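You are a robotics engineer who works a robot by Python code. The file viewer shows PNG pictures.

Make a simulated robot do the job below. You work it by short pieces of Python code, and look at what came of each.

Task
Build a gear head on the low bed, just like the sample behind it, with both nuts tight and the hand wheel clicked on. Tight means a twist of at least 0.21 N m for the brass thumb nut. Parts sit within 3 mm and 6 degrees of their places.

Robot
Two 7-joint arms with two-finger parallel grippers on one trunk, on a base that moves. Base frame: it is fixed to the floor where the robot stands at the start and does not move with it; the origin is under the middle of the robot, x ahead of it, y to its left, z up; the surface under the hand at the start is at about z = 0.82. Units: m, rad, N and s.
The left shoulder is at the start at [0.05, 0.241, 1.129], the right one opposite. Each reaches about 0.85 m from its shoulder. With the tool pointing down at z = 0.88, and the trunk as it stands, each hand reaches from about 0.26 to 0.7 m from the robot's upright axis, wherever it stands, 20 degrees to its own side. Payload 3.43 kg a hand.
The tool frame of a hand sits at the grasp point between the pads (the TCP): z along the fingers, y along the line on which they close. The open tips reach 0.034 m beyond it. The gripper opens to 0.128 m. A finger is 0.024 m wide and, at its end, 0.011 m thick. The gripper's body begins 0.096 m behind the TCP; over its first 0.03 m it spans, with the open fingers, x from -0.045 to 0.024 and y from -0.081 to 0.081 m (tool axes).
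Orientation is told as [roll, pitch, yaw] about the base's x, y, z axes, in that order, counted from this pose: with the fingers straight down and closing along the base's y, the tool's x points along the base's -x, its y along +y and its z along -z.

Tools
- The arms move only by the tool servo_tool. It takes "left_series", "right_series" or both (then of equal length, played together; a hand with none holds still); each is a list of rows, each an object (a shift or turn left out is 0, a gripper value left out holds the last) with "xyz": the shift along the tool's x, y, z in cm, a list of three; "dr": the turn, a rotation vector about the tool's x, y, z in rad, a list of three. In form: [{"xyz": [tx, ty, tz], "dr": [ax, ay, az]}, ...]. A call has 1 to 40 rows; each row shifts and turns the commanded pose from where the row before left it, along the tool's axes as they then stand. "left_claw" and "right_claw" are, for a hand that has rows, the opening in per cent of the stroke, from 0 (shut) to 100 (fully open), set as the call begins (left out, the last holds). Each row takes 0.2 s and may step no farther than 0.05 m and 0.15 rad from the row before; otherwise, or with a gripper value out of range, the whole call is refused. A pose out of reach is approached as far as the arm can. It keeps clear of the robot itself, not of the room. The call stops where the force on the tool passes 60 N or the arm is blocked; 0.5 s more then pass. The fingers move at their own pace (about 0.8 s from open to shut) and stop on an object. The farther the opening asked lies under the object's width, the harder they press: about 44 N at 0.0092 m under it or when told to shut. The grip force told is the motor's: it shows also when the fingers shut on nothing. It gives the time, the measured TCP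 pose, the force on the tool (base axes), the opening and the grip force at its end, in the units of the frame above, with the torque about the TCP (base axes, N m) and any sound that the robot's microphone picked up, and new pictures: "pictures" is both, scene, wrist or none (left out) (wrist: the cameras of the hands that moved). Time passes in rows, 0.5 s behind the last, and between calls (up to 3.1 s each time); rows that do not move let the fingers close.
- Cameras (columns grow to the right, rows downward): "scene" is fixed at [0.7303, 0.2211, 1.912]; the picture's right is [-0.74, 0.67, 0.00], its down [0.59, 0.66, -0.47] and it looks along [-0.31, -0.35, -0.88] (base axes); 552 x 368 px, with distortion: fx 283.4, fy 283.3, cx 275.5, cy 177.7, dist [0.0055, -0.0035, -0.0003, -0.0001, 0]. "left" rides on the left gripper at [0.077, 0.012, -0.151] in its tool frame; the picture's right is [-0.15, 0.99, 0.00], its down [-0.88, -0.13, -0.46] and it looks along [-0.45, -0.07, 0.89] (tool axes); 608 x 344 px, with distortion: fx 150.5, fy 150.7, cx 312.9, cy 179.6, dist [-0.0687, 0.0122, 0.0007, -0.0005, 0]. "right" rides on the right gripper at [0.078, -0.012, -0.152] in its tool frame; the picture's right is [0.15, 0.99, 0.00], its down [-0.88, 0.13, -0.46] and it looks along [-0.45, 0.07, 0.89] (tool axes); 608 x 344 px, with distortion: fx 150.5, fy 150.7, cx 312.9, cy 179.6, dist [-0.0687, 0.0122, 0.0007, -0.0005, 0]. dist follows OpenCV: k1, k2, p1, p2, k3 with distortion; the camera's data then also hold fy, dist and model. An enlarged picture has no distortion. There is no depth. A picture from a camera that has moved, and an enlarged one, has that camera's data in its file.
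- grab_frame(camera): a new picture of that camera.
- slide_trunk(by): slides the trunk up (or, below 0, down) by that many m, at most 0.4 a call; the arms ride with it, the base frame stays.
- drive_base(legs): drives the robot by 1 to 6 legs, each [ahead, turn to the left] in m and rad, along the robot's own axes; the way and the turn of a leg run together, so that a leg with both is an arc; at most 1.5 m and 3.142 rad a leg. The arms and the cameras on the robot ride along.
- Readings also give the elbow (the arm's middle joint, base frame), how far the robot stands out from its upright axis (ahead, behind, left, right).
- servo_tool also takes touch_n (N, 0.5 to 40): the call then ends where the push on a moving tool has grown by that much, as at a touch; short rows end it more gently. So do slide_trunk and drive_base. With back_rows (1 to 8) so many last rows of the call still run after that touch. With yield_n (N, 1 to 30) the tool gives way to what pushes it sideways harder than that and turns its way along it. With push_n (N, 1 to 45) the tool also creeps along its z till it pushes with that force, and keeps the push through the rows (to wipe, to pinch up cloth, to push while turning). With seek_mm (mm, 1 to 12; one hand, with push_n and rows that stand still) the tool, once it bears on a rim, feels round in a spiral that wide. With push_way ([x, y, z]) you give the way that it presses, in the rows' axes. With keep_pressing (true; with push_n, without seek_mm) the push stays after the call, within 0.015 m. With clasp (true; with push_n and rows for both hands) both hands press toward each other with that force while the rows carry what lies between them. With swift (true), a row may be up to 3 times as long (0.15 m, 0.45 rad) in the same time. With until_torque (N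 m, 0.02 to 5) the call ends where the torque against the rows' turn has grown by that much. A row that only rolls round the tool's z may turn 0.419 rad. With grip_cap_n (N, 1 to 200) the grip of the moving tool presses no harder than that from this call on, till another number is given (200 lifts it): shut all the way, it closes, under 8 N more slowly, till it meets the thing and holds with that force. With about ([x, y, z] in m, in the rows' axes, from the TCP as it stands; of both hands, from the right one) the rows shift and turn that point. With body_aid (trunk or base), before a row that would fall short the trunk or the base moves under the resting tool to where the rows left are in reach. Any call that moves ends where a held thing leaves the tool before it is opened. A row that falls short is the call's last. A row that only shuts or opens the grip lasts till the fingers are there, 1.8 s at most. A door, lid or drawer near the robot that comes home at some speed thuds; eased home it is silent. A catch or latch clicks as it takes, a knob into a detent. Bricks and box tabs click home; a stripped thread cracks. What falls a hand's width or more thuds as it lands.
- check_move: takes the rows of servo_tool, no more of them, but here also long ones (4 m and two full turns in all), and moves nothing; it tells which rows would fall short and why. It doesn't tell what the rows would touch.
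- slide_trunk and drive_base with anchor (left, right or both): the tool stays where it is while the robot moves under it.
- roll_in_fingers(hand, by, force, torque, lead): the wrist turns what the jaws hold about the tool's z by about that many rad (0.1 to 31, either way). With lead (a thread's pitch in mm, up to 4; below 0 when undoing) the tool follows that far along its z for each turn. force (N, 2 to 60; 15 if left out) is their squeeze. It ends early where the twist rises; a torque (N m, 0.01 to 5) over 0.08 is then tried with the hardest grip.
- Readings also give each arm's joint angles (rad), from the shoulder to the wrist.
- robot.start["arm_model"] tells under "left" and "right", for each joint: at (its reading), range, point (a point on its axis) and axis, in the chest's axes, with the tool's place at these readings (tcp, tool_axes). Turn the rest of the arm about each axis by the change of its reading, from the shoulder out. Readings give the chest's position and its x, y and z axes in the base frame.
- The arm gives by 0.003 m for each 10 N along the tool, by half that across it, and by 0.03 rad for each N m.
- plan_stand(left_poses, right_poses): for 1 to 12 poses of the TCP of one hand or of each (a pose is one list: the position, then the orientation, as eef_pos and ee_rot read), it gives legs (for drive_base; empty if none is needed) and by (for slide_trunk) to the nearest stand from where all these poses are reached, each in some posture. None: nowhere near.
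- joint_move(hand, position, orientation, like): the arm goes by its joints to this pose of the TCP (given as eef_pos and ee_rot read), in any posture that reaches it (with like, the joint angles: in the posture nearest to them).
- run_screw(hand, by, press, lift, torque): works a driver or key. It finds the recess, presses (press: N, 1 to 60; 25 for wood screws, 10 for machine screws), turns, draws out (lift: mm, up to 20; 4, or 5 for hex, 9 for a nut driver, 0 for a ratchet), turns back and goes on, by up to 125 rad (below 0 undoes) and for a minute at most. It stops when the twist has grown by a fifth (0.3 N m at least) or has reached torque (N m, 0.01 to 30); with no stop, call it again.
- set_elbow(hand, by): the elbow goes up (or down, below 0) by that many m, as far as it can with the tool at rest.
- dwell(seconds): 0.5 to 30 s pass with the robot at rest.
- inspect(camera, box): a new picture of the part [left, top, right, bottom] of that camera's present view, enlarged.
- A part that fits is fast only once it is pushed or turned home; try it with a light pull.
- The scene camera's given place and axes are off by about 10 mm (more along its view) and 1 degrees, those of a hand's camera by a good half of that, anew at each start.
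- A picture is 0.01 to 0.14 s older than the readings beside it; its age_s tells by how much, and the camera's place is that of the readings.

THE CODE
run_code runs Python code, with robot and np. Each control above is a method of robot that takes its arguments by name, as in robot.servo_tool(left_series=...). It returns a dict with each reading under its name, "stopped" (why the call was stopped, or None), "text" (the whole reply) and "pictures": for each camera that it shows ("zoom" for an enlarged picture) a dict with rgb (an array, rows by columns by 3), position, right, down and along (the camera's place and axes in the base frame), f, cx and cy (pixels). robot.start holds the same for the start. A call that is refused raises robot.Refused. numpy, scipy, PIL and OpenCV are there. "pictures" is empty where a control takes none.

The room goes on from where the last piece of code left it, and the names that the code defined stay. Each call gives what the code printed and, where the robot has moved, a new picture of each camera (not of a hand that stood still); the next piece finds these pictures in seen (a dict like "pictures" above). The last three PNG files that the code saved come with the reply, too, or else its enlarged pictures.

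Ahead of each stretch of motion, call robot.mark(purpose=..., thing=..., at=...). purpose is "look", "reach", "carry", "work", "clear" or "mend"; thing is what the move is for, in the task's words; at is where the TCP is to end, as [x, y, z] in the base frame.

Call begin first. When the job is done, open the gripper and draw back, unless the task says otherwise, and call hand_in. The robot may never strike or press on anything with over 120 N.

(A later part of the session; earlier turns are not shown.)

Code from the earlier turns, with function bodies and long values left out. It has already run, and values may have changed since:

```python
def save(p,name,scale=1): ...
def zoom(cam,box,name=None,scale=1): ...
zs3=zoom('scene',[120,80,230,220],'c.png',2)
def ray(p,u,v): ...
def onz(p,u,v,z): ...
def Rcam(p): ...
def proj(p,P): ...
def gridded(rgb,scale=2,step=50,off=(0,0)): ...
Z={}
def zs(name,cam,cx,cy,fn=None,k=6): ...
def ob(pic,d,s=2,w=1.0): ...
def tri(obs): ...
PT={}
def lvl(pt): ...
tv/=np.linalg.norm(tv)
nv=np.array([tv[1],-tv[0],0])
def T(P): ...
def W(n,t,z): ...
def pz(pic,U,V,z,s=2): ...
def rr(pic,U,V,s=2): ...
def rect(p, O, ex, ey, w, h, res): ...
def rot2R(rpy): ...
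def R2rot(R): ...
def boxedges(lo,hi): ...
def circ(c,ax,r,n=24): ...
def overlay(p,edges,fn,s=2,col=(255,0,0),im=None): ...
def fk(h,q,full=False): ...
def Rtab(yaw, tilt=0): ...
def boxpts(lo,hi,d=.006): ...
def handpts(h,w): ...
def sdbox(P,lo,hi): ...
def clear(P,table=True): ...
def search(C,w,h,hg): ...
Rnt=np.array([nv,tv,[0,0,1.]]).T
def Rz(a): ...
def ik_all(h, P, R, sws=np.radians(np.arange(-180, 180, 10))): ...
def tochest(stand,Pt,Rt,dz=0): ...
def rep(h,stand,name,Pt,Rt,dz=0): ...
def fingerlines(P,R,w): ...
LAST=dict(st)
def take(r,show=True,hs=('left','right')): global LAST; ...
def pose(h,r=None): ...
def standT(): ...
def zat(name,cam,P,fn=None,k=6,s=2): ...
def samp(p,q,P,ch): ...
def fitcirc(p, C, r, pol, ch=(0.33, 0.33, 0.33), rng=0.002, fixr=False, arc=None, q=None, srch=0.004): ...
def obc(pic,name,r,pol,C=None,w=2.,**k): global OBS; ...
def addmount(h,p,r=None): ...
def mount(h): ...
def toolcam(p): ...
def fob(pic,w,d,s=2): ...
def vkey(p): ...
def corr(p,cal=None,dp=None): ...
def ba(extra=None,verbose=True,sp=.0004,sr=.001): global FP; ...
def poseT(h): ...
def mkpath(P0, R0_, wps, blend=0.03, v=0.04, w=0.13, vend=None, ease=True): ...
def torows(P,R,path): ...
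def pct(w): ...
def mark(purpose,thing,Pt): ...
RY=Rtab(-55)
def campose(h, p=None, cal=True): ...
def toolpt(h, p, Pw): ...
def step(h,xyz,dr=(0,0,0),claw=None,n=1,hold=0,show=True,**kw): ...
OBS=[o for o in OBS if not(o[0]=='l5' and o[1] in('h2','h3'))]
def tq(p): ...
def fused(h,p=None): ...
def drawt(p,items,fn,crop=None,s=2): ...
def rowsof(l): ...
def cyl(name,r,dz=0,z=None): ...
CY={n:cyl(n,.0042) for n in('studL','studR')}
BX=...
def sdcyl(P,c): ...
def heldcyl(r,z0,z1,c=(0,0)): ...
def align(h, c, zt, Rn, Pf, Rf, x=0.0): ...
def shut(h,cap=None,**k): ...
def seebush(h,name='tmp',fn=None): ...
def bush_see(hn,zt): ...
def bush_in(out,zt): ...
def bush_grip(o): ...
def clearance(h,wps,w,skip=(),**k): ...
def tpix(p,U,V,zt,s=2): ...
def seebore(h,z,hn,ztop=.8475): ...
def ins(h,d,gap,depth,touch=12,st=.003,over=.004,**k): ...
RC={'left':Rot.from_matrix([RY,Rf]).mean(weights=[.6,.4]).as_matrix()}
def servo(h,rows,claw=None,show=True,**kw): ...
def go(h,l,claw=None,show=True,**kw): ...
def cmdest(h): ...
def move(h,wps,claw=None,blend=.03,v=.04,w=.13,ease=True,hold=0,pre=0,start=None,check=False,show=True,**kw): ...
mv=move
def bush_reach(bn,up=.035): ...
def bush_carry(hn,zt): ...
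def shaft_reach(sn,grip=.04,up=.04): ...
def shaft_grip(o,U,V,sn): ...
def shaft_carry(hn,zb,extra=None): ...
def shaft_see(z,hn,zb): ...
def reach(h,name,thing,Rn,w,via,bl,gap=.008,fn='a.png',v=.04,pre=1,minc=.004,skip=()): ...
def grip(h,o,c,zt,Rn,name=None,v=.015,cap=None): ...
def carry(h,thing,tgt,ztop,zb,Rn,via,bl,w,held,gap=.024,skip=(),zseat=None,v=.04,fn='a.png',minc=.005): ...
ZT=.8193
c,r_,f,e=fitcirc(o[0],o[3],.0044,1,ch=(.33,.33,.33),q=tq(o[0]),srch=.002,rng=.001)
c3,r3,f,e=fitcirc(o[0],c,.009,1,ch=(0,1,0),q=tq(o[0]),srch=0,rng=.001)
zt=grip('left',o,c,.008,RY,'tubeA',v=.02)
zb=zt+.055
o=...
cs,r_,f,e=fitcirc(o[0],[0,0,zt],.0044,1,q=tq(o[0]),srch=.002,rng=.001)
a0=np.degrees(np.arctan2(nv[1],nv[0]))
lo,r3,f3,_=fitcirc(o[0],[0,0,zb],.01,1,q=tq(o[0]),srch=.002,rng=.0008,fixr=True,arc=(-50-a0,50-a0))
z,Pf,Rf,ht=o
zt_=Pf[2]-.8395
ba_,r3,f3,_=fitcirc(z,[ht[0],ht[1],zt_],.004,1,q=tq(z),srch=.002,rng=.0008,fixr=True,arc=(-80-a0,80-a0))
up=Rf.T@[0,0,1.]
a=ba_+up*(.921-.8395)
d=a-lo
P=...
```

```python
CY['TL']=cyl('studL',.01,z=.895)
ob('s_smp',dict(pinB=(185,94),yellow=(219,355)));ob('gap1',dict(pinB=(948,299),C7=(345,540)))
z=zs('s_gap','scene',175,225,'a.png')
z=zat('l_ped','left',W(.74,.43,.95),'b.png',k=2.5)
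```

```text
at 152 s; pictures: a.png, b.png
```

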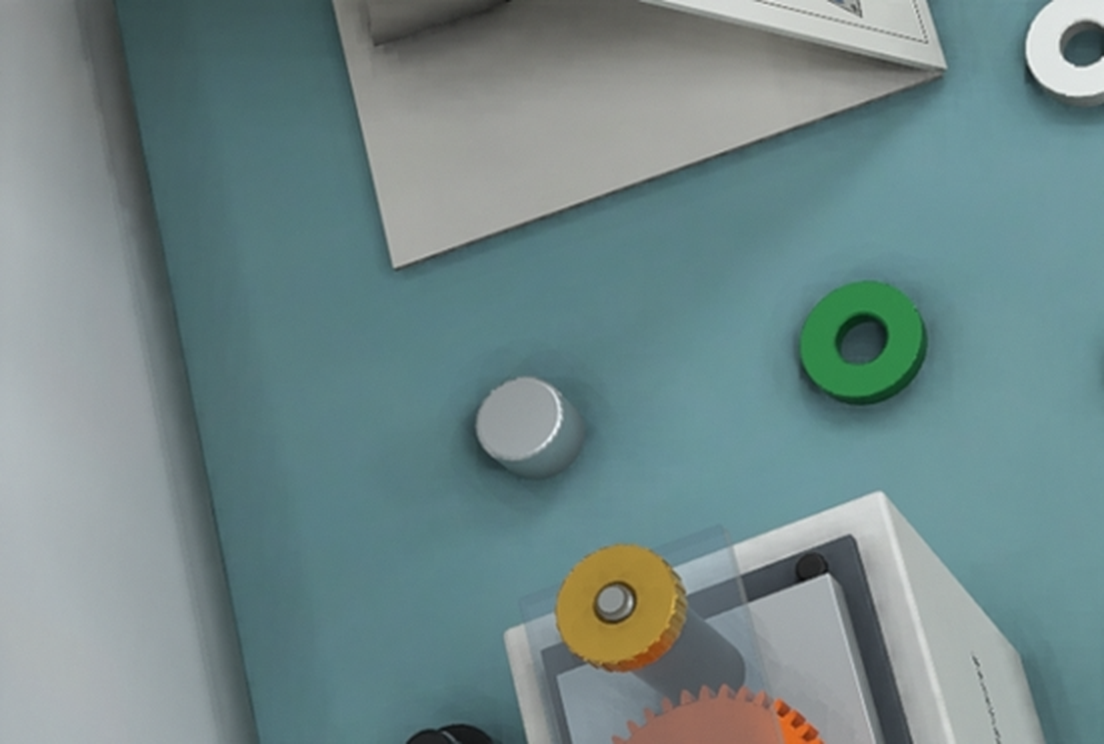

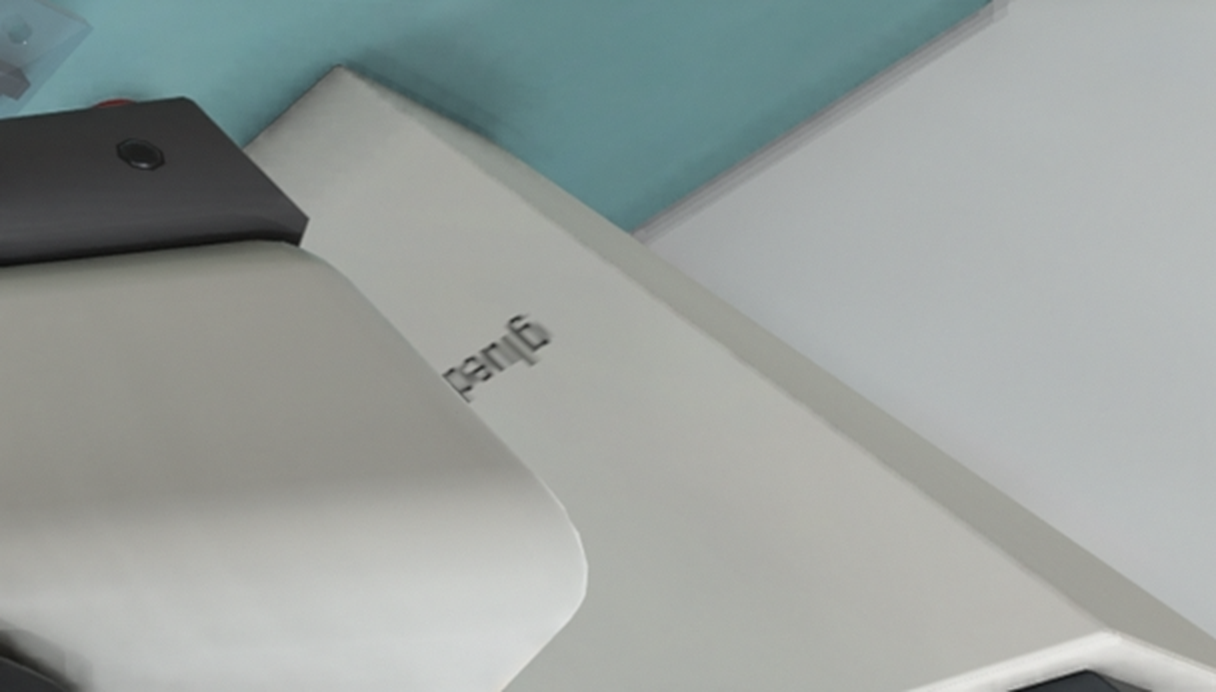

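```python
ob('s_gap',dict(C7=(519,419),smpR=(612,601)));ob('l_smp',dict(smpR=(456,580),smp4=(590,496),smp3=(741,457),smp2=(886,417)))
ob('s_smp',dict(smp4=(432,134),smp3=(474,296),smp2=(513,452)))
ob('l_ped',dict(pedFLb=(340,64),pedFLt=(1110,630)),w=.4);ob('zs2',dict(pedFLb=(921,545),pedFLt=(828,561)),w=.4)
ba(lvl,verbose=False)
for n in('pinB','C7','smpR','smp4','smp3','smp2','pedFLb','pedFLt','h1','h2','h3','h4','studR','studL','W1','nutA','nutB','green','red2','blue2','tubeB'): print(n,T(PT[n]))
zp=PT['pedFLt'][2]
print('ped top',T(pz('s_gap',882,491,zp)),T(pz('s_gap',503,632,zp)),T(pz('zs2',422,737,zp)))
print('back edge',T(pz('s_gap',258,740,ZT)),T(pz('s_gap',119,10,ZT)),T(pz('gap1',500,686,ZT)),T(pz('gap1',1170,98,ZT)),T(pz('l_ped',633,232,ZT)))
print('shadow end',T(pz('gap1',545,686,ZT)),T(pz('gap1',1205,105,ZT)))
print('card',T(pz('s_gap',947,69,ZT+.003)),T(pz('s_gap',394,268,ZT+.002)))
for z_ in(1.04,1.05,1.06,1.07): print(T(pz('zs3',392,559,z_)) if 'zs3' in Z else T(onz(corr(dict(zs3,cam='scene')),196,279.5,z_)))
PT['yellow']=pz('s_smp',219,355,ZT+.023);print(T(PT['yellow']),T(pz('s_smp',236,364,ZT+.009)))
```

```text
pinB [0.9095 0.1184 0.8619]
C7 [0.8647 0.0176 0.8425]
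smpR [0.7913 0.1818 1.1099]
smp4 [0.7913 0.2275 1.0982]
smp3 [0.7913 0.2664 1.098 ]
smp2 [0.7914 0.3025 1.0976]
pedFLb [0.7411 0.4323 0.8224]
pedFLt [0.7416 0.4323 1.0084]
h1 [0.4418 0.3397 0.8396]
h2 [0.4416 0.3036 0.8396]
h3 [0.4414 0.2677 0.8396]
h4 [0.4412 0.2287 0.8395]
studR [0.4411 0.1834 0.921 ]
studL [0.4421 0.3966 0.9211]
W1 [ 0.6579 -0.0471  0.8283]
nutA [0.5722 0.4667 0.8345]
nutB [ 0.5317 -0.2234  0.8345]
green [ 0.4748 -0.6611  0.8432]
red2 [ 0.6095 -0.7609  0.8299]
blue2 [ 0.3741 -0.7434  0.842 ]
tubeB [ 0.3841 -0.6958  0.8731]
ped top [0.7392 0.1437 1.0084] [0.8425 0.143  1.0084] [0.8434 0.432  1.0084]
back edge [0.9697 0.0801 0.8193] [ 0.9674 -0.19    0.8193] [ 0.9712 -0.0002  0.8193] [0.969  0.1841 0.8193] [0.9771 0.4216 0.8193]
shadow end [0.9829 0.0055 0.8193] [0.978  0.1868 0.8193]
card [ 0.7047 -0.0585  0.8223] [ 0.8971 -0.0587  0.8213]
[ 0.8706 -0.0857  1.04  ]
[ 0.8676 -0.0794  1.05  ]
[ 0.8647 -0.073   1.06  ]
[ 0.8617 -0.0667  1.07  ]
[0.9218 0.1916 0.8423] [0.9216 0.1925 0.8283]
at 152 s; pictures: none, as the robot has not moved
```

```python
BX['ped']=([.739,.1428,0],[.8435,.4335,1.0087]);BX.pop('smp')
BX['smpbed']=([.749,.157,1.],[.833,.422,1.016]);BX['smpplate']=([.755,.167,1.],[.827,.412,1.03]);BX['smptop']=([.768,.166,1.],[.814,.412,1.112])
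BX['smpgear']=([.759,.196,1.],[.823,.335,1.075]);BX['smpwheel']=([.773,.32,1.],[.809,.357,1.128])
CY['pinB']=[.9095,.1184,.0075,.863];CY['pinBb']=[.9095,.1184,.014,.838];CY['C7']=cyl('C7',.0135)
CY['pinF']=[.6917,.2547,.014,.863]
cn=np.array([-(1.083-.82),0,.858-.7047]);cn/=np.linalg.norm(cn);cu=np.array([cn[2],0,-cn[0]])
def sdcard(P):
    d=P-[.7047,0,.82];return np.minimum(sdbox(np.c_[d@cu,P[:,1],d@cn],[0,-.49,-.004],[.305,-.0585,.002]),sdbox(P,[.705,-.49,0],[.898,-.058,.823]))
def alld(Q,skip=()):
    d={n:sdbox(Q,lo,hi).min() for n,(lo,hi) in BX.items() if n not in skip}
    d.update({n:sdcyl(Q,c).min() for n,c in CY.items() if n not in skip and np.hypot(Q[:,0]-c[0],Q[:,1]-c[1]).min()<.1});d['card']=sdcard(Q).min();return d
def handonly(h,w):
    H=handpts(h,w);return H[:-300]
def armd(P,R,E,skip=()):
    # wrist ball, forearm and elbow as spheres along the links
    Wp=P-R[:,2]*.236;best={}
    for f,rad in [(0,.047)]+[(f,.036+.012*f) for f in np.linspace(.12,.9,14)]+[(1,.055)]:
        for n,v in alld((Wp+(E-Wp)*f)[None],skip).items(): best[n]=min(best.get(n,9),v-rad)
    return best
H=handonly('left',.030);Y=np.array([.9217,.192,ZT+.0105]);out=[]
for az in range(56,90,2):
    for tl in range(36,68,2):
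        R=Rtab(az-180,tl);P=Y-R@[-.012,0,.034]
        d=alld(P+H@R.T,('table',));Wp=P-R[:,2]*.236
        d2={k+'_w':v-.047 for k,v in alld(Wp[None]).items()};d.update(d2)
        o_=sorted(d.items(),key=lambda a:a[1])[:3];out.append((o_[0][1],az,tl,[(k,round(float(v)*1000,1)) for k,v in o_]))
out.sort(reverse=True)
for a in out[:10]: print(a[1:])
```

```text
(74, 54, [('wall', 11.0), ('pinB', 13.1), ('ped', 13.6)])
(74, 56, [('pinB', 10.6), ('wall', 12.0), ('card_w', 15.0)])
(72, 54, [('ped', 10.6), ('pinB', 12.4), ('wall', 14.4)])
(74, 52, [('wall', 9.9), ('ped', 10.1), ('pinB', 15.6)])
(72, 56, [('pinB', 9.9), ('card_w', 12.1), ('ped', 14.1)])
(70, 56, [('pinB', 9.3), ('card_w', 10.2), ('ped', 10.9)])
(76, 58, [('wall', 9.3), ('pinB', 9.4), ('card_w', 17.8)])
(76, 56, [('wall', 8.4), ('pinB', 11.7), ('card_w', 18.6)])
(74, 58, [('pinB', 8.2), ('wall', 12.9), ('card_w', 13.6)])
(68, 56, [('ped', 7.7), ('pinB', 9.1), ('card_w', 9.2)])
at 152 s; pictures: none, as the robot has not moved
```

```python
P,R=fused('left')
mark('clear','black pillar',P+[-.02,-.01,.15])
r=mv('left',[(P+[0,0,.075],RY),(P+[-.02,-.01,.15],Rtab(-65,15))],claw=pct(.036),pre=1,blend=.02)
n0,t0,h0=standT();A=np.array([.12,-.11]);d=A-[n0,t0];hd=np.degrees(np.arctan2(d[1],d[0]));print(n0,t0,h0,hd,np.linalg.norm(d))
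def drive(legs,**k):
    r=take(robot.drive_base(legs=[[float(a),float(b)] for a,b in legs],**k))
    for h in('left','right'): RC[h]=fused(h)[1]
    print('stand',np.round(standT(),3));return r
mark('reach','yellow gear',[.90,.17,.86])
r=drive([[0,np.radians(hd-h0)],[np.linalg.norm(d),0]])
```

```text
t=154.8 stopped=None base=[-0.0062, 0.0016, -0.663] chest=[0.0002, -0.0006, 1.1285]
 left: T=[0.4246 0.385  1.0502] rpy=[ -0.06  15.07 -64.84] w=0.0364 g=0.0 F=[-0.4, -1.1, -0.4] M=[0.0, -0.01, 0.01] q=[ 0.23  1.85  0.07  1.93  1.82 -1.98 -0.49] elb=[0.208 0.5   1.221]
  > left joints allow a turn about the tool's z of: [2.443, -3.84]
  rows 8 err mm [ 1.  -0.5 -2.2] deg [0.   0.04 0.14]
-0.006366683781515816 -0.0006821565994575407 -17.40119819809233 -40.86257052885224 0.16708958571880872
t=157.8 stopped=None base=[0.0809, -0.1532, -1.07] chest=[0.082, -0.1511, 1.1297]
 left: T=[0.6724 0.0746 1.0503] rpy=[ -0.11  14.9  -88.33] w=0.0364 g=0.0 F=[0.7, 0.4, -0.2] M=[-0.01, -0.03, 0.01] q=[ 0.22  1.85  0.07  1.93  1.82 -1.98 -0.5 ] elb=[0.521 0.264 1.22 ]
 right: T=[ 0.1446 -0.5519  1.1303] rpy=[ -0.06   0.06 -40.78] w=0.1279 g=0.0 F=[-0.8, 0.4, 0.9] M=[0.0, -0.02, -0.02] q=[-0.    2.1   0.58  2.04 -0.82  1.76 -2.43] elb=[-0.15  -0.538  1.292]
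stand [  0.13   -0.115 -40.721]
at 158 s; pictures: scene, right, left
```

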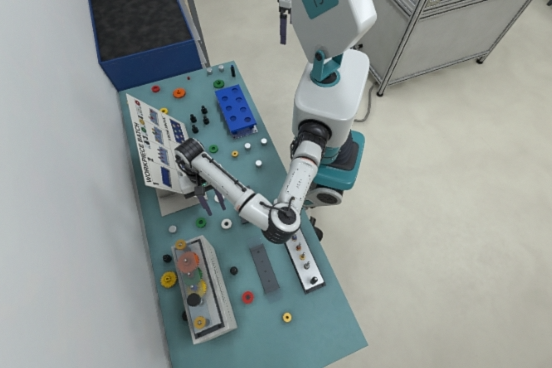

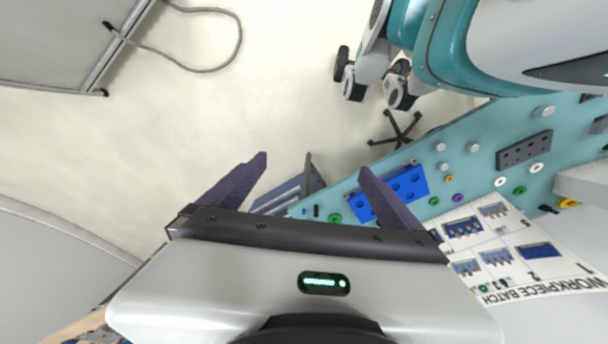

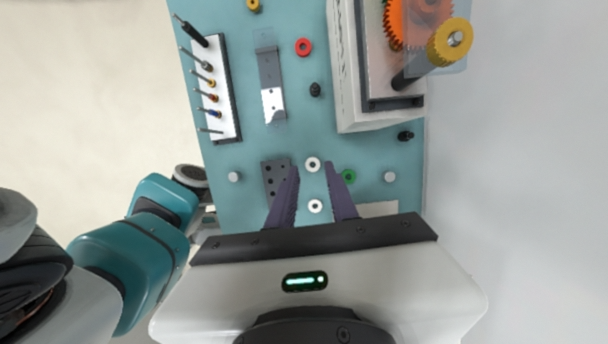

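```python
for h in('left','right'): addmount(h,seen[h])
z=zat('l10_bed','left',W(.44,.28,.87),None,k=2.6)
save(rect(z,W(.4415,.43,.94),-tv,np.array([0,0,-1.]),.28,.13,.00025),'a.png')
z=zat('l10_w','left',W(.72,.05,.83),'b.png',k=3.5)
for n in('W2','C7','pinB'): print(n,(proj(corr(z),PT[n])+.5)*2-.5)
z=zat('r10_far','right',W(.45,-.68,.84),'c.png',k=4)
for n in('green','tubeB','blue2','C5','C6','f1','f2'): print(n,(proj(corr(z),PT[n])+.5)*2-.5)
```

```text
W2 [452.1836 312.7984]
C7 [986.1672 393.8736]
pinB [1146.1742  101.6225]
green [660.8525 354.8539]
tubeB [508.35   304.6207]
blue2 [414.7958 288.6998]
C5 [514.0719 452.0531]
C6 [453.7994 373.5069]
f1 [754.2448 198.9811]
f2 [868.5167 378.6896]
at 158 s; pictures: a.png, b.png, c.png
```

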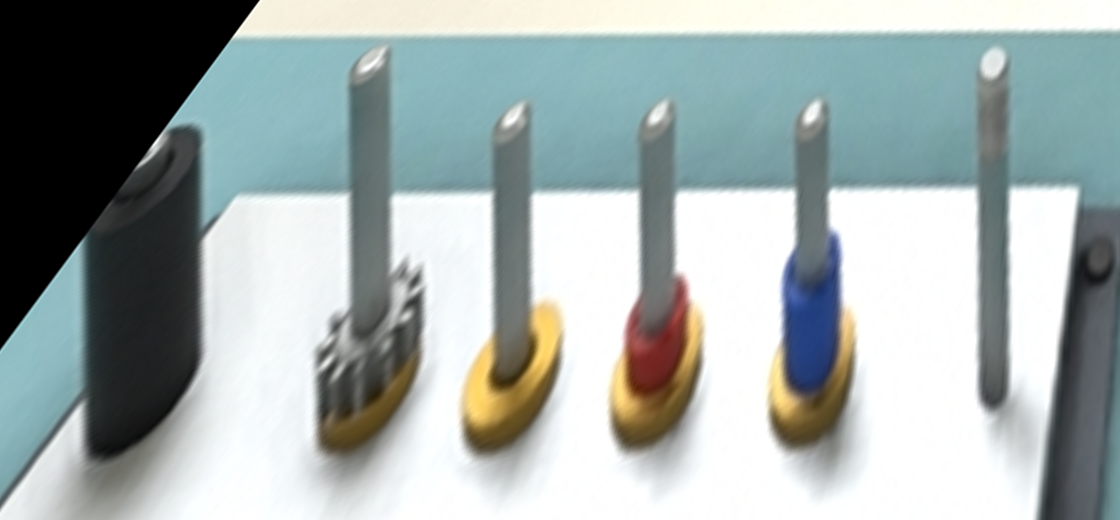

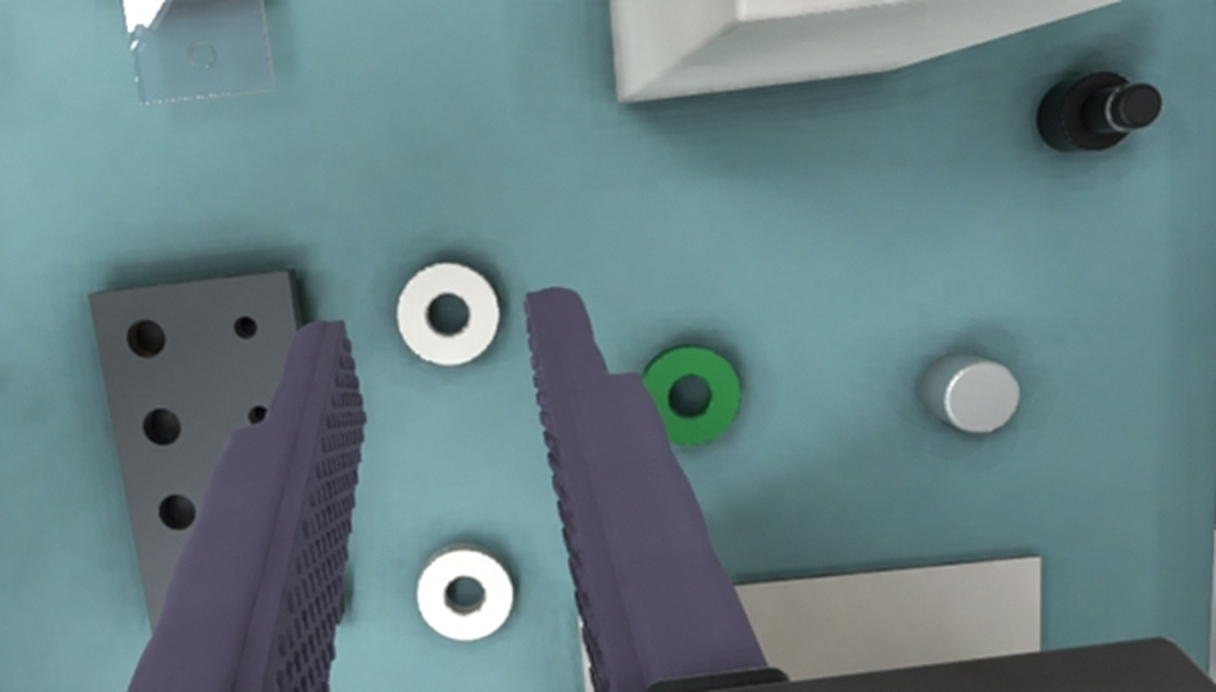

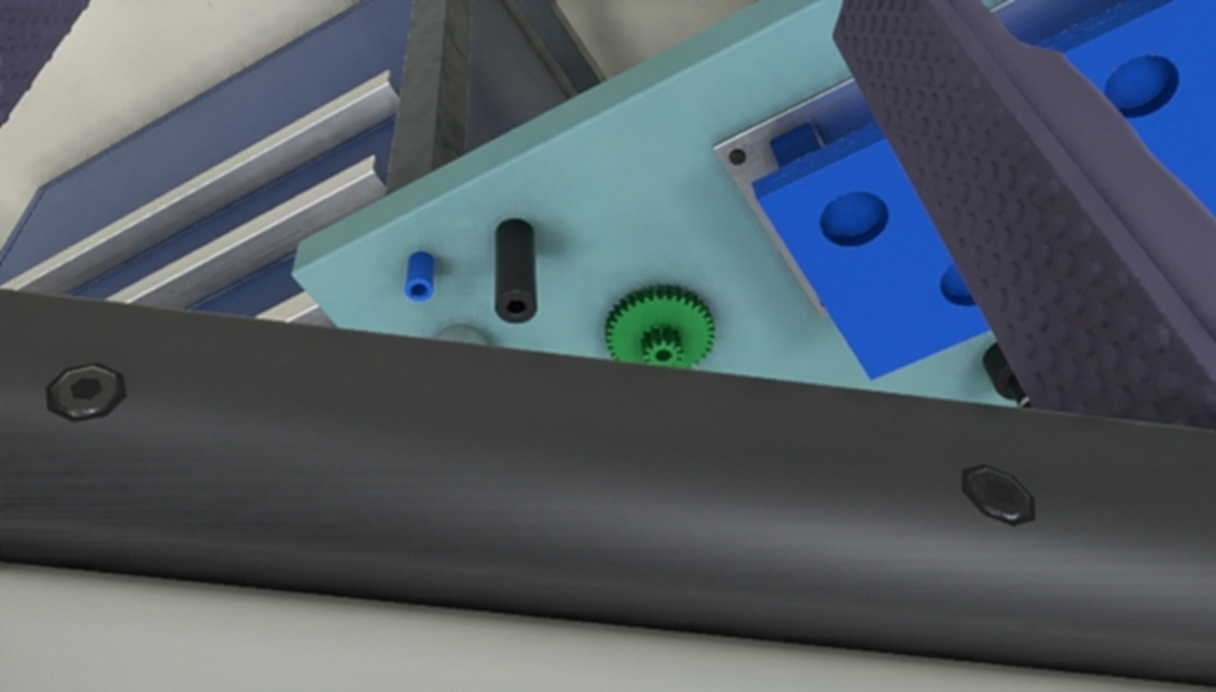

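```python
ob('l10_w',dict(W2=(448,314),W1=(466,593),C7=(980,396),pinB=(1138,104),k3=(89,295),k4=(291,270),c5=(202,55)))
ob('r10_far',dict(green=(663,355),tubeB=(516,305),blue2=(419,290),f1=(757,199),f2=(871,379)))
ba(lvl)
for n in('pinB','C7','h1','h4','green','red2','blue2','tubeB'): print(n,T(PT[n]))
RG=Rtab(74-180,54);Y=np.array([.9217,.192,ZT+.0105]);PG=Y-RG@[-.012,0,.034];print(PG)
def elbows(h,P,R,sws):
    Pc,Rc=tochest(standT(),P,R,LAST['chest position'][2]-1.1286);n,t,hd=standT()
    return [(round(a[0]),a[1],a[2],Rz(np.radians(hd))@a[3]+[n,t,LAST['chest position'][2]]) for a in ik_all(h,Pc,Rc,np.radians(sws))]
def pathcheck(h,wps,w,blend,held=None,sws=(20,60,100),skip=(),start=None,top=5):
    P,R=start or fused(h);H=handonly(h,w);best={}
    if held is not None: H=np.vstack([H,held])
    path=mkpath(P,R,wps,blend,.008,.04,ease=False)
    for i,(P1,R1) in enumerate(path):
        d=alld(P1+H@R1.T,skip)
        if i%3==0 or i==len(path)-1:
            es=elbows(h,P1,R1,sws)
            if not es: d['NOIK']=-1
            for sw in {e[0] for e in es}:
                E=[e for e in es if e[0]==sw][0][3]
                for k,v in armd(P1,R1,E,skip).items(): d[f'{k}_arm{sw}']=v
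        for k,v in d.items():
            if v<best.get(k,(9,))[0]: best[k]=(v,i)
    o=sorted(best.items(),key=lambda a:a[1][0]);print([(k,round(float(v)*1000,1),j) for k,(v,j) in o[:top]],'of',len(path));return o[0][1][0]
wps=[([.80,.06,1.06],Rtab(-100,30)),(PG+[-.004,-.06,.185],Rtab(-106,48)),(PG+[0,-.012,.11],RG),(PG+[0,0,.07],RG)]
pathcheck('left',wps,.036,[.06,.05,.03],top=9)
print(mv('left',wps,blend=[.06,.05,.03],check=True)['text'])
for e in elbows('left',PG,RG,[0,30,60,90]): print(e)
```

```text
rms 0.3067394419718726 {'scene': array([-0.0071,  0.0048, -0.0018, -0.0135,  0.0059,  0.011 ]), 'left': array([ 0.0001, -0.0028, -0.0142, -0.0006,  0.0083,  0.0078]), 'right': array([ 0.0009,  0.0009, -0.0061, -0.0047, -0.006 , -0.0022])} FP [ 0.0115 -0.0008] 
fingers [ 0.5  0.  -0.1 -0.1 -0.2  1.5  0.1  0.3 -0.9 -0.3  0.7 -0.5  0.1 -0.5  0.4 -0.3  0.4 -0.3  0.8  0.3  0.2  0.6]
   left [-0.36  0.01 -0.72 -0.5  -0.52  0.16]
   left [-0.22  0.13  0.29 -0.19 -0.18  0.09]
   left [ 0.22  0.36  0.04 -0.55  0.34  0.05]
   left [-0.64 -0.06  0.41  0.16 -0.89 -0.05]
   left [ 0.13 -0.43  0.32  0.76 -0.08  0.05]
   left [-0.01  0.09  0.02  0.01 -0.04 -0.14]
   left [-0.88 -0.56 -0.15  0.48 -1.53 -0.52]
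   left [ 0.13 -0.18 -0.09  0.07  0.26 -0.43]
   left [ 0.36 -0.2  -0.55  0.75  1.53  0.57]
   right [-0.11  0.04 -0.   -0.07 -0.34  0.11]
   right [ 0.07  0.29 -0.03  0.1   0.34  0.  ]
   right [ 0.02  0.16  0.23 -0.78 -0.11  0.02]
pinB [0.9091 0.1184 0.8616]
C7 [0.8642 0.0176 0.8423]
h1 [0.4416 0.3396 0.8395]
h4 [0.441  0.2287 0.8394]
green [ 0.4746 -0.6606  0.8433]
red2 [ 0.6091 -0.7602  0.8299]
blue2 [ 0.3741 -0.7417  0.8432]
tubeB [ 0.3838 -0.6926  0.8756]
[0.9161 0.1723 0.8595]
[('card_arm60', -6.6, 42), ('card_arm20', -6.6, 42), ('card_arm100', -6.6, 42), ('wall', 11.0, 45), ('ped', 13.6, 46), ('smpbed', 28.0, 46), ('card', 31.8, 36), ('smpplate', 38.9, 46), ('smptop', 42.9, 46)] of 47
every row is in reach
(60, array([ 1.6045,  1.0396, -2.1704,  0.9857,  1.0371, -1.5186, -1.0384]), np.float64(0.3952435170922177), array([0.6238, 0.1195, 1.1242]))
(60, array([ 1.6045,  1.0396, -2.1704,  0.9857, -2.1044,  1.5186,  2.1032]), np.float64(0.3952435170922177), array([0.6238, 0.1195, 1.1242]))
(90, array([ 1.1136,  1.0772, -1.2747,  0.9857,  0.569 , -1.6985, -1.2115]), np.float64(0.30864042191114516), array([0.6103, 0.1377, 1.0627]))
(90, array([ 1.1136,  1.0772, -1.2747,  0.9857, -2.5726,  1.6985,  1.93  ]), np.float64(0.2897459007905945), array([0.6103, 0.1377, 1.0627]))
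at 158 s; pictures: scene
```

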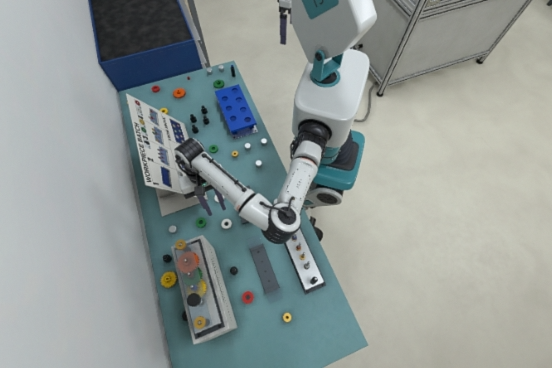

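```python
from scipy.optimize import minimize
gear_w=np.array([[.9217+r*np.cos(a),.192+r*np.sin(a),ZT+z_] for a in np.linspace(0,6.28,36) for r,z_ in((.0285,0),(.0285,.009))])
GH=(gear_w-PG)@RG
Hh=np.vstack([handonly('left',.032),GH])
def cost(x,dz):
    P=PG+[x[0]/1000,x[1]/1000,dz];R=Rtab(-106+x[2],54+x[3])
    d=alld(P+Hh@R.T,('table',));Wp=P-R[:,2]*.236;d.update({k+'_w':v-.047 for k,v in alld(Wp[None]).items()})
    return min(min(d.values()),.03),sorted(d.items(),key=lambda a:a[1])[:3]
x=np.zeros(4);WAY=[]
for dz in(.025,.05,.075,.1,.125,.15,.18,.21):
    x0=x.copy()
    s=minimize(lambda x:-cost(x,dz)[0]*1000+.01*np.sum((x-x0)**2*[.3,.3,1,1]),x,method='Nelder-Mead',options=dict(initial_simplex=x+np.vstack([np.zeros(4),np.eye(4)*[3,3,2,-3]]),maxfev=160))
    x=s.x;WAY.append((dz,x.copy()));print(dz,np.round(x,1),[(k,round(float(v)*1000,1)) for k,v in cost(x,dz)[1]])
```

```text
0.025 [-17.8 -10.2   5.9 -10.6] [('pinBb', 17.1), ('card_w', 17.1), ('ped', 17.1)]
0.05 [-18.4 -14.6   6.2 -13.3] [('ped', 17.8), ('wall', 17.8), ('pinB', 17.8)]
0.075 [-13.2 -42.9  -9.1 -17.4] [('wall', 26.4), ('ped', 26.4), ('card_w', 26.5)]
0.1 [-11.7 -48.3 -11.2 -14.1] [('wall', 29.5), ('ped', 29.7), ('card_w', 29.8)]
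0.125 [-12.2 -49.9 -11.1 -14. ] [('ped', 30.0), ('wall', 30.0), ('smpbed', 45.8)]
0.15 [-12.2 -49.9 -11.1 -14. ] [('wall', 30.0), ('ped', 30.0), ('smpbed', 45.8)]
0.18 [-12.2 -49.9 -11.1 -14. ] [('wall', 30.0), ('ped', 36.2), ('smpbed', 47.8)]
0.21 [-12.2 -49.9 -11.1 -14. ] [('wall', 30.0), ('ped', 41.9), ('smpbed', 52.3)]
at 158 s; pictures: none, as the robot has not moved
```

```python
def gp(dn,dt,dz,da,dtl,base=None): return ((PG if base is None else base)+np.array([dn,dt,dz])/1000,Rtab(-106+da,54+dtl))
wps=[([.80,.085,1.025],Rtab(-108,30)),gp(-14,-52,130,-10,-15),gp(-12,-44,85,-9,-15),gp(-8,-19,52,-3,-9),gp(-3,-7,32,0,-4.5)]
bl=[.06,.03,.02,.012]
c=pathcheck('left',wps,.036,bl,top=7,sws=(40,60,90))
pathcheck('left',[(PG,RG)],.032,0,start=wps[-1],sws=(60,))
if c>.011:
    mark('reach','yellow gear',PG)
    r=mv('left',wps[:3],blend=bl[:2],v=.03,w=.11,claw=pct(.034))
    z=zat('y1','left',PT['yellow'],'a.png',k=3.5);addmount('left',z)
    print((proj(corr(z),PT['yellow'])+.5)*2-.5,(proj(corr(z),PT['pinB'])+.5)*2-.5)
```

```text
[('ped', 1.2, 23), ('card_arm40', 6.3, 42), ('card_arm60', 6.3, 42), ('card_arm90', 6.3, 42), ('wall', 12.3, 43), ('smpbed', 21.4, 23), ('smpplate', 31.1, 22)] of 44
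[('card_arm60', 9.2, 0), ('table', 10.5, 4), ('wall', 11.0, 4), ('pinB', 13.4, 4), ('ped', 13.6, 4)] of 5
at 158 s; pictures: none, as the robot has not moved
```

```python
wps=[([.80,.055,1.035],Rtab(-110,26)),gp(-14,-58,130,-11,-17),gp(-13,-44,85,-9,-17),gp(-11,-18,52,-1,-13),gp(-7,-6,28,2,-8)]
bl=[.06,.03,.02,.012]
c=pathcheck('left',wps,.036,bl,top=7,sws=(60,))
pathcheck('left',[(PG,RG)],.032,0,start=wps[-1],sws=(60,))
if c>.011:
    mark('reach','yellow gear',PG)
    r=mv('left',wps[:3],blend=bl[:2],v=.03,w=.11,claw=pct(.034))
    z=zat('y1','left',PT['yellow'],'a.png',k=3.5);addmount('left',z)
    print((proj(corr(z),PT['yellow'])+.5)*2-.5,(proj(corr(z),PT['pinB'])+.5)*2-.5)
```

```text
[('ped', 11.6, 45), ('wall', 12.5, 45), ('card_arm60', 16.5, 45), ('smpbed', 27.0, 42), ('pinB', 33.2, 45), ('table', 35.9, 45), ('smpplate', 37.1, 42)] of 46
[('table', 10.5, 3), ('wall', 11.0, 3), ('ped', 12.2, 0), ('pinB', 13.4, 3), ('card_arm60', 15.3, 0)] of 4
t=160.6 stopped=None base=[0.0812, -0.1537, -1.07] chest=[0.0822, -0.1515, 1.1298]
 left: T=[0.9041 0.1295 0.9443] rpy=[  -0.17   36.96 -115.32] w=0.0344 g=0.1 F=[1.1, -0.6, 0.2] M=[0.01, 0.02, -0.01] q=[-0.8   2.18  0.25  1.24  1.56 -1.32 -1.23] elb=[0.598 0.135 1.242]
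  > left joints allow a turn about the tool's z of: [1.745, -4.189]
  rows 12 err mm [0.6 0.7 0.1] deg [ 0.04  0.12 -0.21]
[610.9542 352.8798] [709.7068 581.1196]
at 161 s; pictures: scene, left, a.png
```

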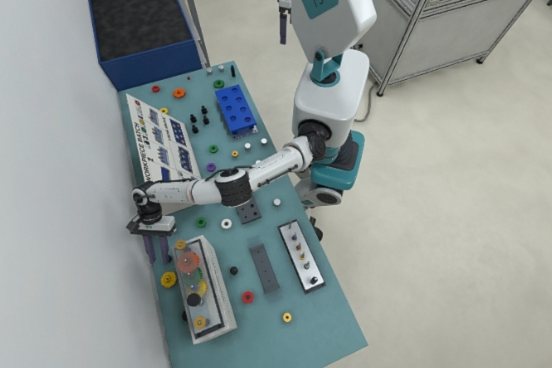

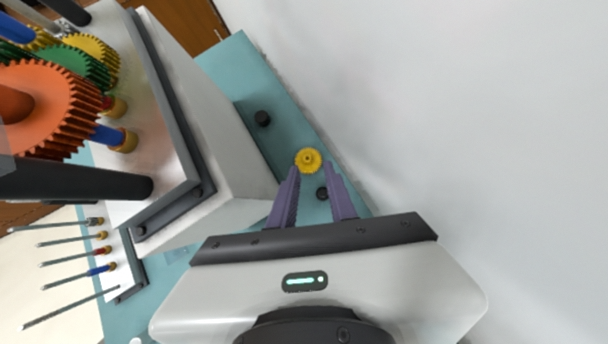

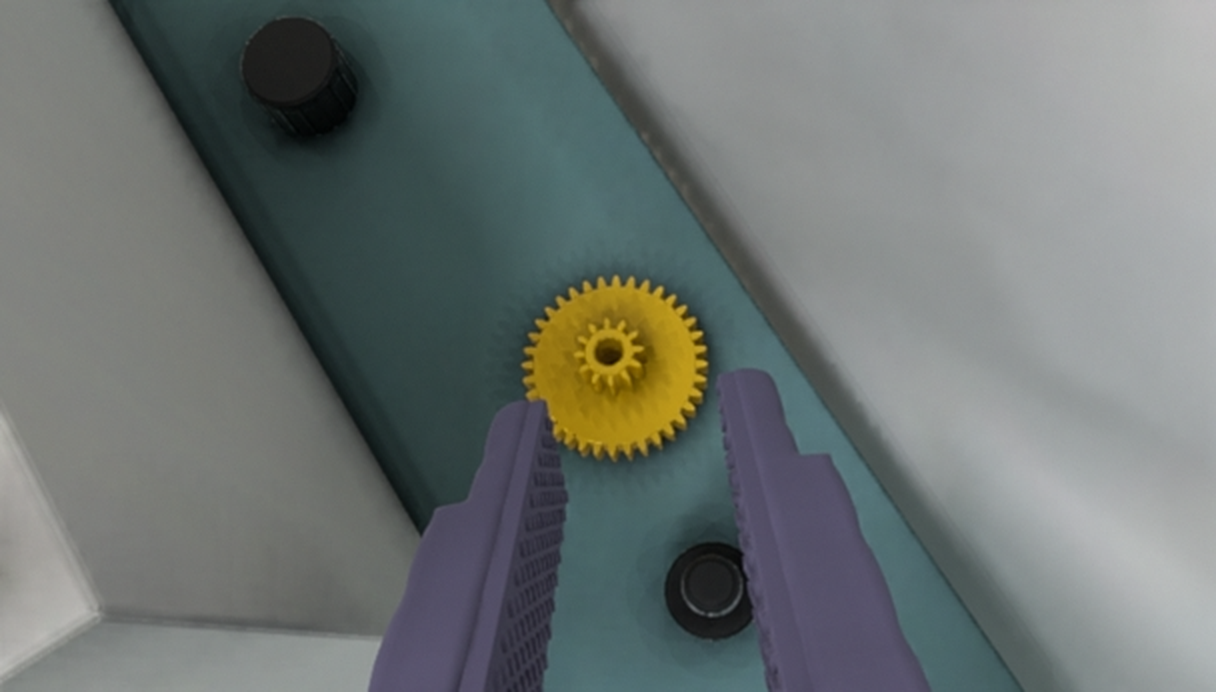

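```python
zy=zat('y1z','left',PT['yellow'],'a.png')
zw=zat('y1w','left',W(.885,.338,.835),'b.png')
ob('y1',dict(pinB=(711,583)))
obc('y1z','yellow',.0044,1,ch=(.5,.5,0),srch=.003,rng=.001)
obc('s_smp','yellow',.0044,1,ch=(.5,.5,0),srch=.002,rng=.001)
ba(lvl,verbose=False);print(T(PT['yellow']),T(PT['pinB']))
c=obc('y1w','wheelx',.017,1,C=W(.886,.338,ZT+.022),ch=(0,.5,.5),srch=.006,rng=.002);print(T(c))
OBS=[o for o in OBS if o[1]!='wheelx']
print('ped corner',T(pz('y1',102,615,1.0084)),'table edge',T(pz('y1',549,3,ZT)),T(pz('y1',1020,686,ZT)))
```

```text
y1z yellow d [-0.31  0.67] r 4.21 inl 1.0 rms 0.05
s_smp yellow d [-0.1   0.39] r 4.32 inl 1.0 rms 0.06
[0.9214 0.1922 0.8433] [0.9091 0.1181 0.8613]
y1w wheelx d [ 1.31 -7.13] r 16.33 inl 0.42 rms 0.15
[0.8873 0.3309 0.8413]
ped corner [0.8411 0.1433 1.0084] table edge [0.9712 0.3155 0.8193] [0.969  0.0478 0.8193]
at 161 s; pictures: a.png, b.png
```

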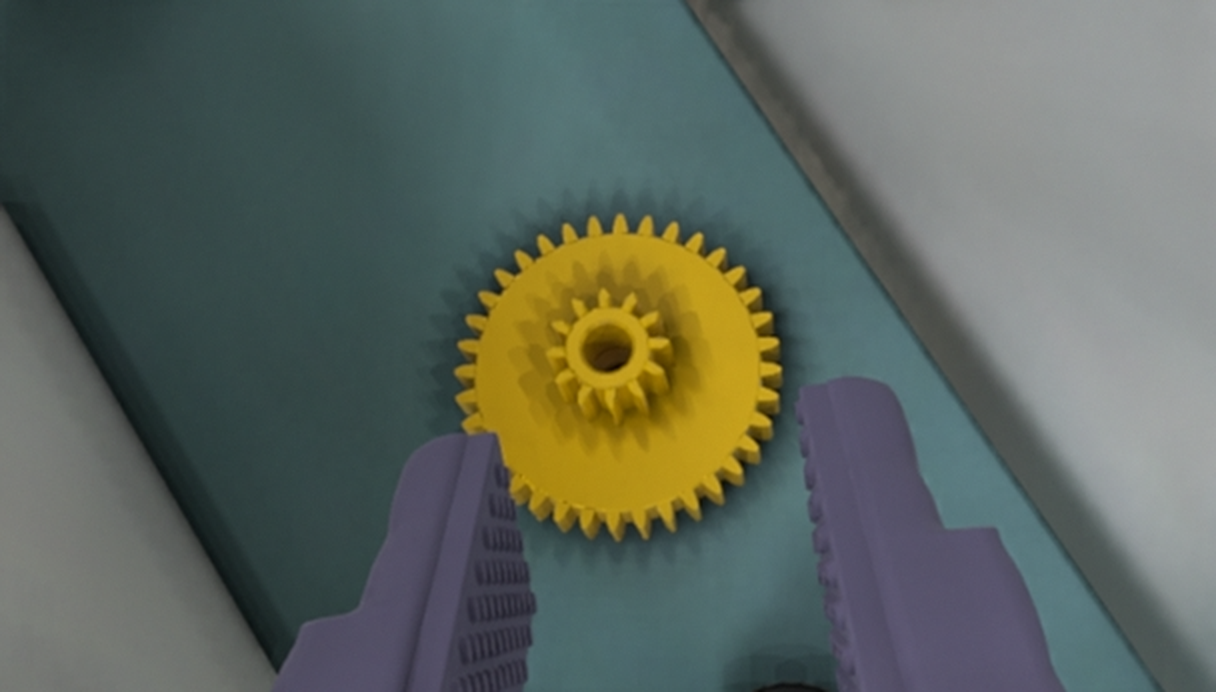

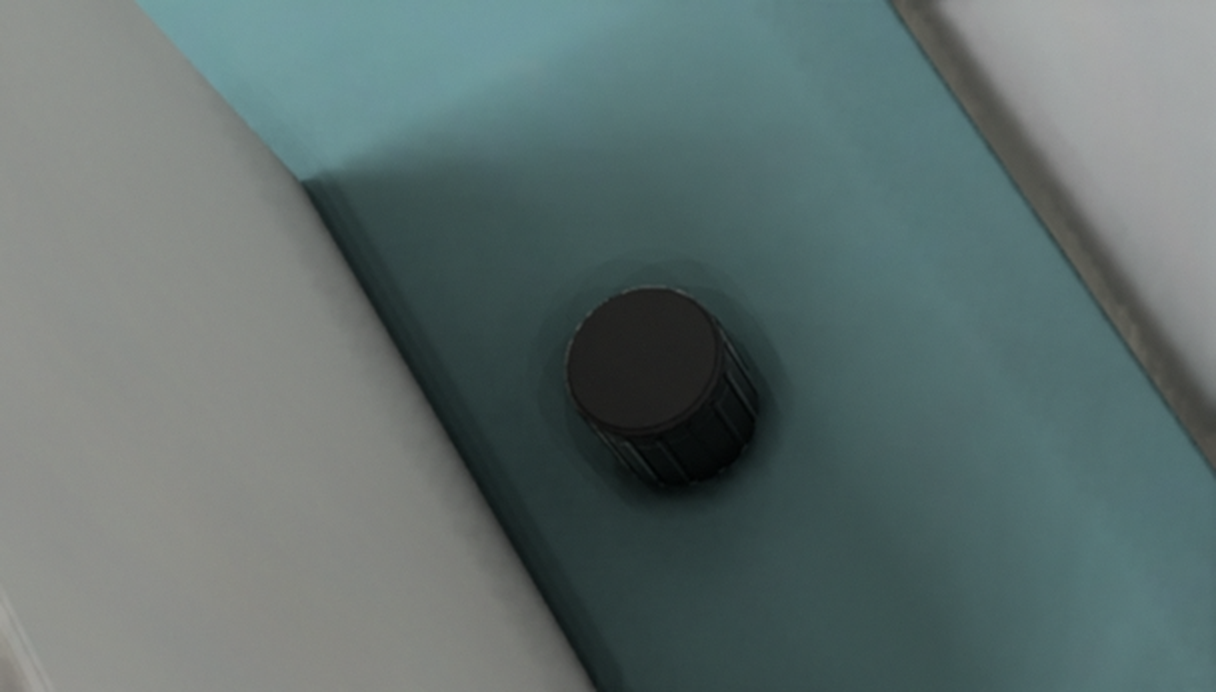

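```python
Pf,Rf=fused('left',zy)
c,r_,f,e=fitcirc(zy,PT['yellow'],.0042,1,ch=(.5,.5,0),rng=.001);ct=toolpt('left',zy,c);Yw=Pf+Rf@ct;print(Yw)
Y=np.array([Yw[0],Yw[1],ZT+.012]);PG=Y-RG@[-.012,0,.034]
wps=[gp(-11,-18,52,-1,-13),gp(-7,-6,28,2,-8),gp(-1,-1,9,.5,-1.5),(PG,RG)]
if pathcheck('left',wps,.034,[.02,.012,.005],sws=(40,))>.009:
    r=mv('left',wps,blend=[.02,.012,.005],v=.008,w=.05,touch_n=6,claw=pct(.031))
    zy2=zat('y2','left',PT['yellow'],'a.png');addmount('left',zy2);Pf,Rf=fused('left',zy2)
    c,r_,f,e=fitcirc(zy2,PT['yellow'],.0042,1,ch=(.5,.5,0),rng=.001);ct=toolpt('left',zy2,c);print(ct,r_,f,Pf+Rf@ct,'corner',Pf+Rf@[-.012,0,.034])
```

```text
[0.9218 0.1923 0.8429]
[('NOIK', -1000.0, 9), ('wall', 10.8, 11), ('ped', 11.4, 7), ('table', 12.0, 12), ('pinB', 15.1, 12)] of 13
at 161 s; pictures: none, as the robot has not moved
```

```python
for P_,R_ in (fused('left'),wps[0],wps[1],(PG,RG)):
    print('--');
    for e in elbows('left',P_,R_,np.arange(-20,125,10)):
        if e[1][5]<0: print(e[0],np.round(e[1],2),round(e[2],2),np.round(e[3],3))
print(mv('left',wps,blend=[.02,.012,.005],v=.008,w=.05,check=True)['text'])
```

```text
--
-20 [ 2.19  0.34  2.49  1.24  2.76 -0.75 -1.65] 0.07 [ 0.586 -0.038  1.283]
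10 [-0.81  2.54 -0.29  1.24  2.13 -0.95 -1.34] 0.03 [0.591 0.045 1.29 ]
20 [-0.78  2.44 -0.16  1.24  1.96 -1.04 -1.28] 0.13 [0.593 0.072 1.283]
30 [-0.76  2.34 -0.03  1.24  1.8  -1.14 -1.25] 0.23 [0.595 0.098 1.271]
40 [-0.77  2.24  0.12  1.24  1.65 -1.24 -1.23] 0.33 [0.596 0.121 1.255]
50 [-0.81  2.14  0.29  1.24  1.51 -1.35 -1.23] 0.34 [0.598 0.14  1.235]
60 [-0.88  2.05  0.5   1.24  1.37 -1.45 -1.24] 0.27 [0.599 0.157 1.212]
70 [ 2.12  1.17 -2.37  1.24  1.23 -1.55 -1.27] 0.2 [0.6   0.168 1.187]
70 [-1.02  1.97  0.77  1.24  1.23 -1.55 -1.27] 0.13 [0.6   0.168 1.187]
80 [ 1.89  1.23 -2.01  1.24  1.09 -1.64 -1.31] 0.36 [0.601 0.176 1.159]
90 [ 1.59  1.25 -1.58  1.24  0.95 -1.73 -1.37] 0.28 [0.601 0.178 1.132]
100 [ 1.28  1.23 -1.15  1.24  0.79 -1.81 -1.43] 0.2 [0.601 0.176 1.104]
110 [ 1.05  1.18 -0.79  1.24  0.63 -1.88 -1.52] 0.13 [0.601 0.168 1.076]
120 [ 0.91  1.1  -0.52  1.24  0.46 -1.93 -1.61] 0.08 [0.6   0.156 1.051]
--
-20 [ 2.06  0.41  2.54  1.13  2.66 -0.83 -1.45] 0.02 [ 0.606 -0.03   1.247]
10 [-0.96  2.48 -0.21  1.13  2.06 -1.03 -1.2 ] 0.08 [0.61  0.045 1.254]
20 [-0.94  2.39 -0.08  1.13  1.9  -1.12 -1.15] 0.18 [0.611 0.07  1.247]
30 [-0.94  2.3   0.07  1.13  1.74 -1.21 -1.13] 0.21 [0.611 0.093 1.236]
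40 [-0.96  2.21  0.24  1.13  1.59 -1.3  -1.12] 0.19 [0.611 0.114 1.222]
50 [-1.01  2.12  0.43  1.13  1.44 -1.4  -1.12] 0.14 [0.611 0.132 1.204]
60 [ 2.03  1.1  -2.48  1.13  1.3  -1.49 -1.14] 0.09 [0.61  0.147 1.183]
60 [-1.11  2.04  0.66  1.13  1.3  -1.49 -1.14] 0.04 [0.61  0.147 1.183]
70 [ 1.87  1.16 -2.19  1.13  1.15 -1.58 -1.18] 0.38 [0.609 0.157 1.16 ]
80 [ 1.65  1.2  -1.83  1.13  1.01 -1.66 -1.22] 0.34 [0.608 0.164 1.135]
90 [ 1.4   1.21 -1.45  1.13  0.85 -1.74 -1.28] 0.27 [0.606 0.166 1.11 ]
100 [ 1.16  1.18 -1.08  1.13  0.69 -1.81 -1.35] 0.2 [0.604 0.164 1.085]
110 [ 0.98  1.12 -0.76  1.13  0.52 -1.86 -1.43] 0.15 [0.602 0.158 1.06 ]
120 [ 0.86  1.05 -0.51  1.13  0.35 -1.9  -1.52] 0.11 [0.6   0.147 1.037]
--
0 [-1.12  2.54 -0.27  1.04  2.15 -1.01 -1.15] 0.02 [0.621 0.017 1.223]
10 [-1.1   2.46 -0.13  1.04  1.98 -1.08 -1.1 ] 0.06 [0.622 0.04  1.221]
20 [-1.09  2.37  0.02  1.04  1.81 -1.17 -1.07] 0.06 [0.623 0.063 1.215]
30 [-1.1   2.29  0.18  1.04  1.66 -1.26 -1.05] 0.05 [0.622 0.084 1.206]
40 [-1.14  2.21  0.36  1.04  1.5  -1.34 -1.05] 0.01 [0.622 0.103 1.192]
60 [ 1.83  1.08 -2.33  1.04  1.21 -1.51 -1.09] 0.24 [0.619 0.134 1.157]
70 [ 1.67  1.13 -2.04  1.04  1.06 -1.59 -1.13] 0.41 [0.616 0.144 1.136]
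80 [ 1.48  1.15 -1.71  1.04  0.9  -1.67 -1.18] 0.34 [0.613 0.15  1.114]
90 [ 1.27  1.15 -1.36  1.04  0.75 -1.73 -1.24] 0.27 [0.61  0.152 1.091]
100 [ 1.08  1.12 -1.04  1.04  0.58 -1.79 -1.31] 0.22 [0.607 0.15  1.068]
110 [ 0.94  1.06 -0.76  1.04  0.41 -1.83 -1.39] 0.18 [0.603 0.144 1.045]
120 [ 0.84  1.   -0.52  1.04  0.24 -1.86 -1.47] 0.15 [0.6   0.135 1.024]
--
50 [ 1.73  0.99 -2.43  0.99  1.19 -1.44 -1.  ] 0.14 [0.627 0.107 1.143]
60 [ 1.61  1.04 -2.18  0.99  1.04 -1.52 -1.04] 0.39 [0.624 0.12  1.125]
70 [ 1.46  1.08 -1.89  0.99  0.89 -1.59 -1.09] 0.42 [0.62  0.13  1.106]
80 [ 1.29  1.09 -1.58  0.99  0.73 -1.65 -1.15] 0.36 [0.616 0.136 1.085]
90 [ 1.11  1.08 -1.27  0.99  0.57 -1.7  -1.21] 0.31 [0.611 0.139 1.063]
100 [ 0.96  1.05 -0.99  0.99  0.41 -1.74 -1.29] 0.27 [0.605 0.137 1.042]
110 [ 0.84  0.99 -0.73  0.99  0.24 -1.77 -1.37] 0.24 [0.6   0.132 1.021]
120 [ 0.76  0.93 -0.51  0.99  0.07 -1.78 -1.45] 0.23 [0.594 0.123 1.002]
left hand would fall short: row 12, 13 (row 12: joint 1 at its end (1 is at the shoulder); short by 0.008 m and 0.035 rad; another posture of the arm reaches the last pose; with body_aid the robot looks for a place from which the rows are in reach)
at 161 s; pictures: scene
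```

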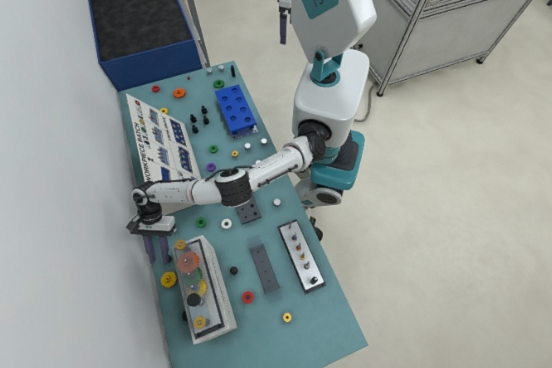

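```python
n,t,hd=standT()
for dz in(-.04,-.05,-.06):
    Pc,Rc=tochest(standT(),PG,RG,dz);print(dz,[(round(a[0]),round(a[2],2)) for a in ik_all('left',Pc,Rc,np.radians(np.arange(0,70,10))) if a[1][5]<0 and a[1][1]>1.6])
z=zoom('right',[330,50,460,190],'a.png',2);z['cam']='right';Z['r_stool']=z
```

```text
-0.04 [(0, np.float64(0.01)), (10, np.float64(0.03)), (20, np.float64(0.03)), (30, np.float64(0.02))]
-0.05 [(10, np.float64(0.06)), (20, np.float64(0.06)), (30, np.float64(0.05)), (40, np.float64(0.01))]
-0.06 [(10, np.float64(0.08)), (20, np.float64(0.09)), (30, np.float64(0.08)), (40, np.float64(0.05))]
at 161 s; pictures: a.png
```

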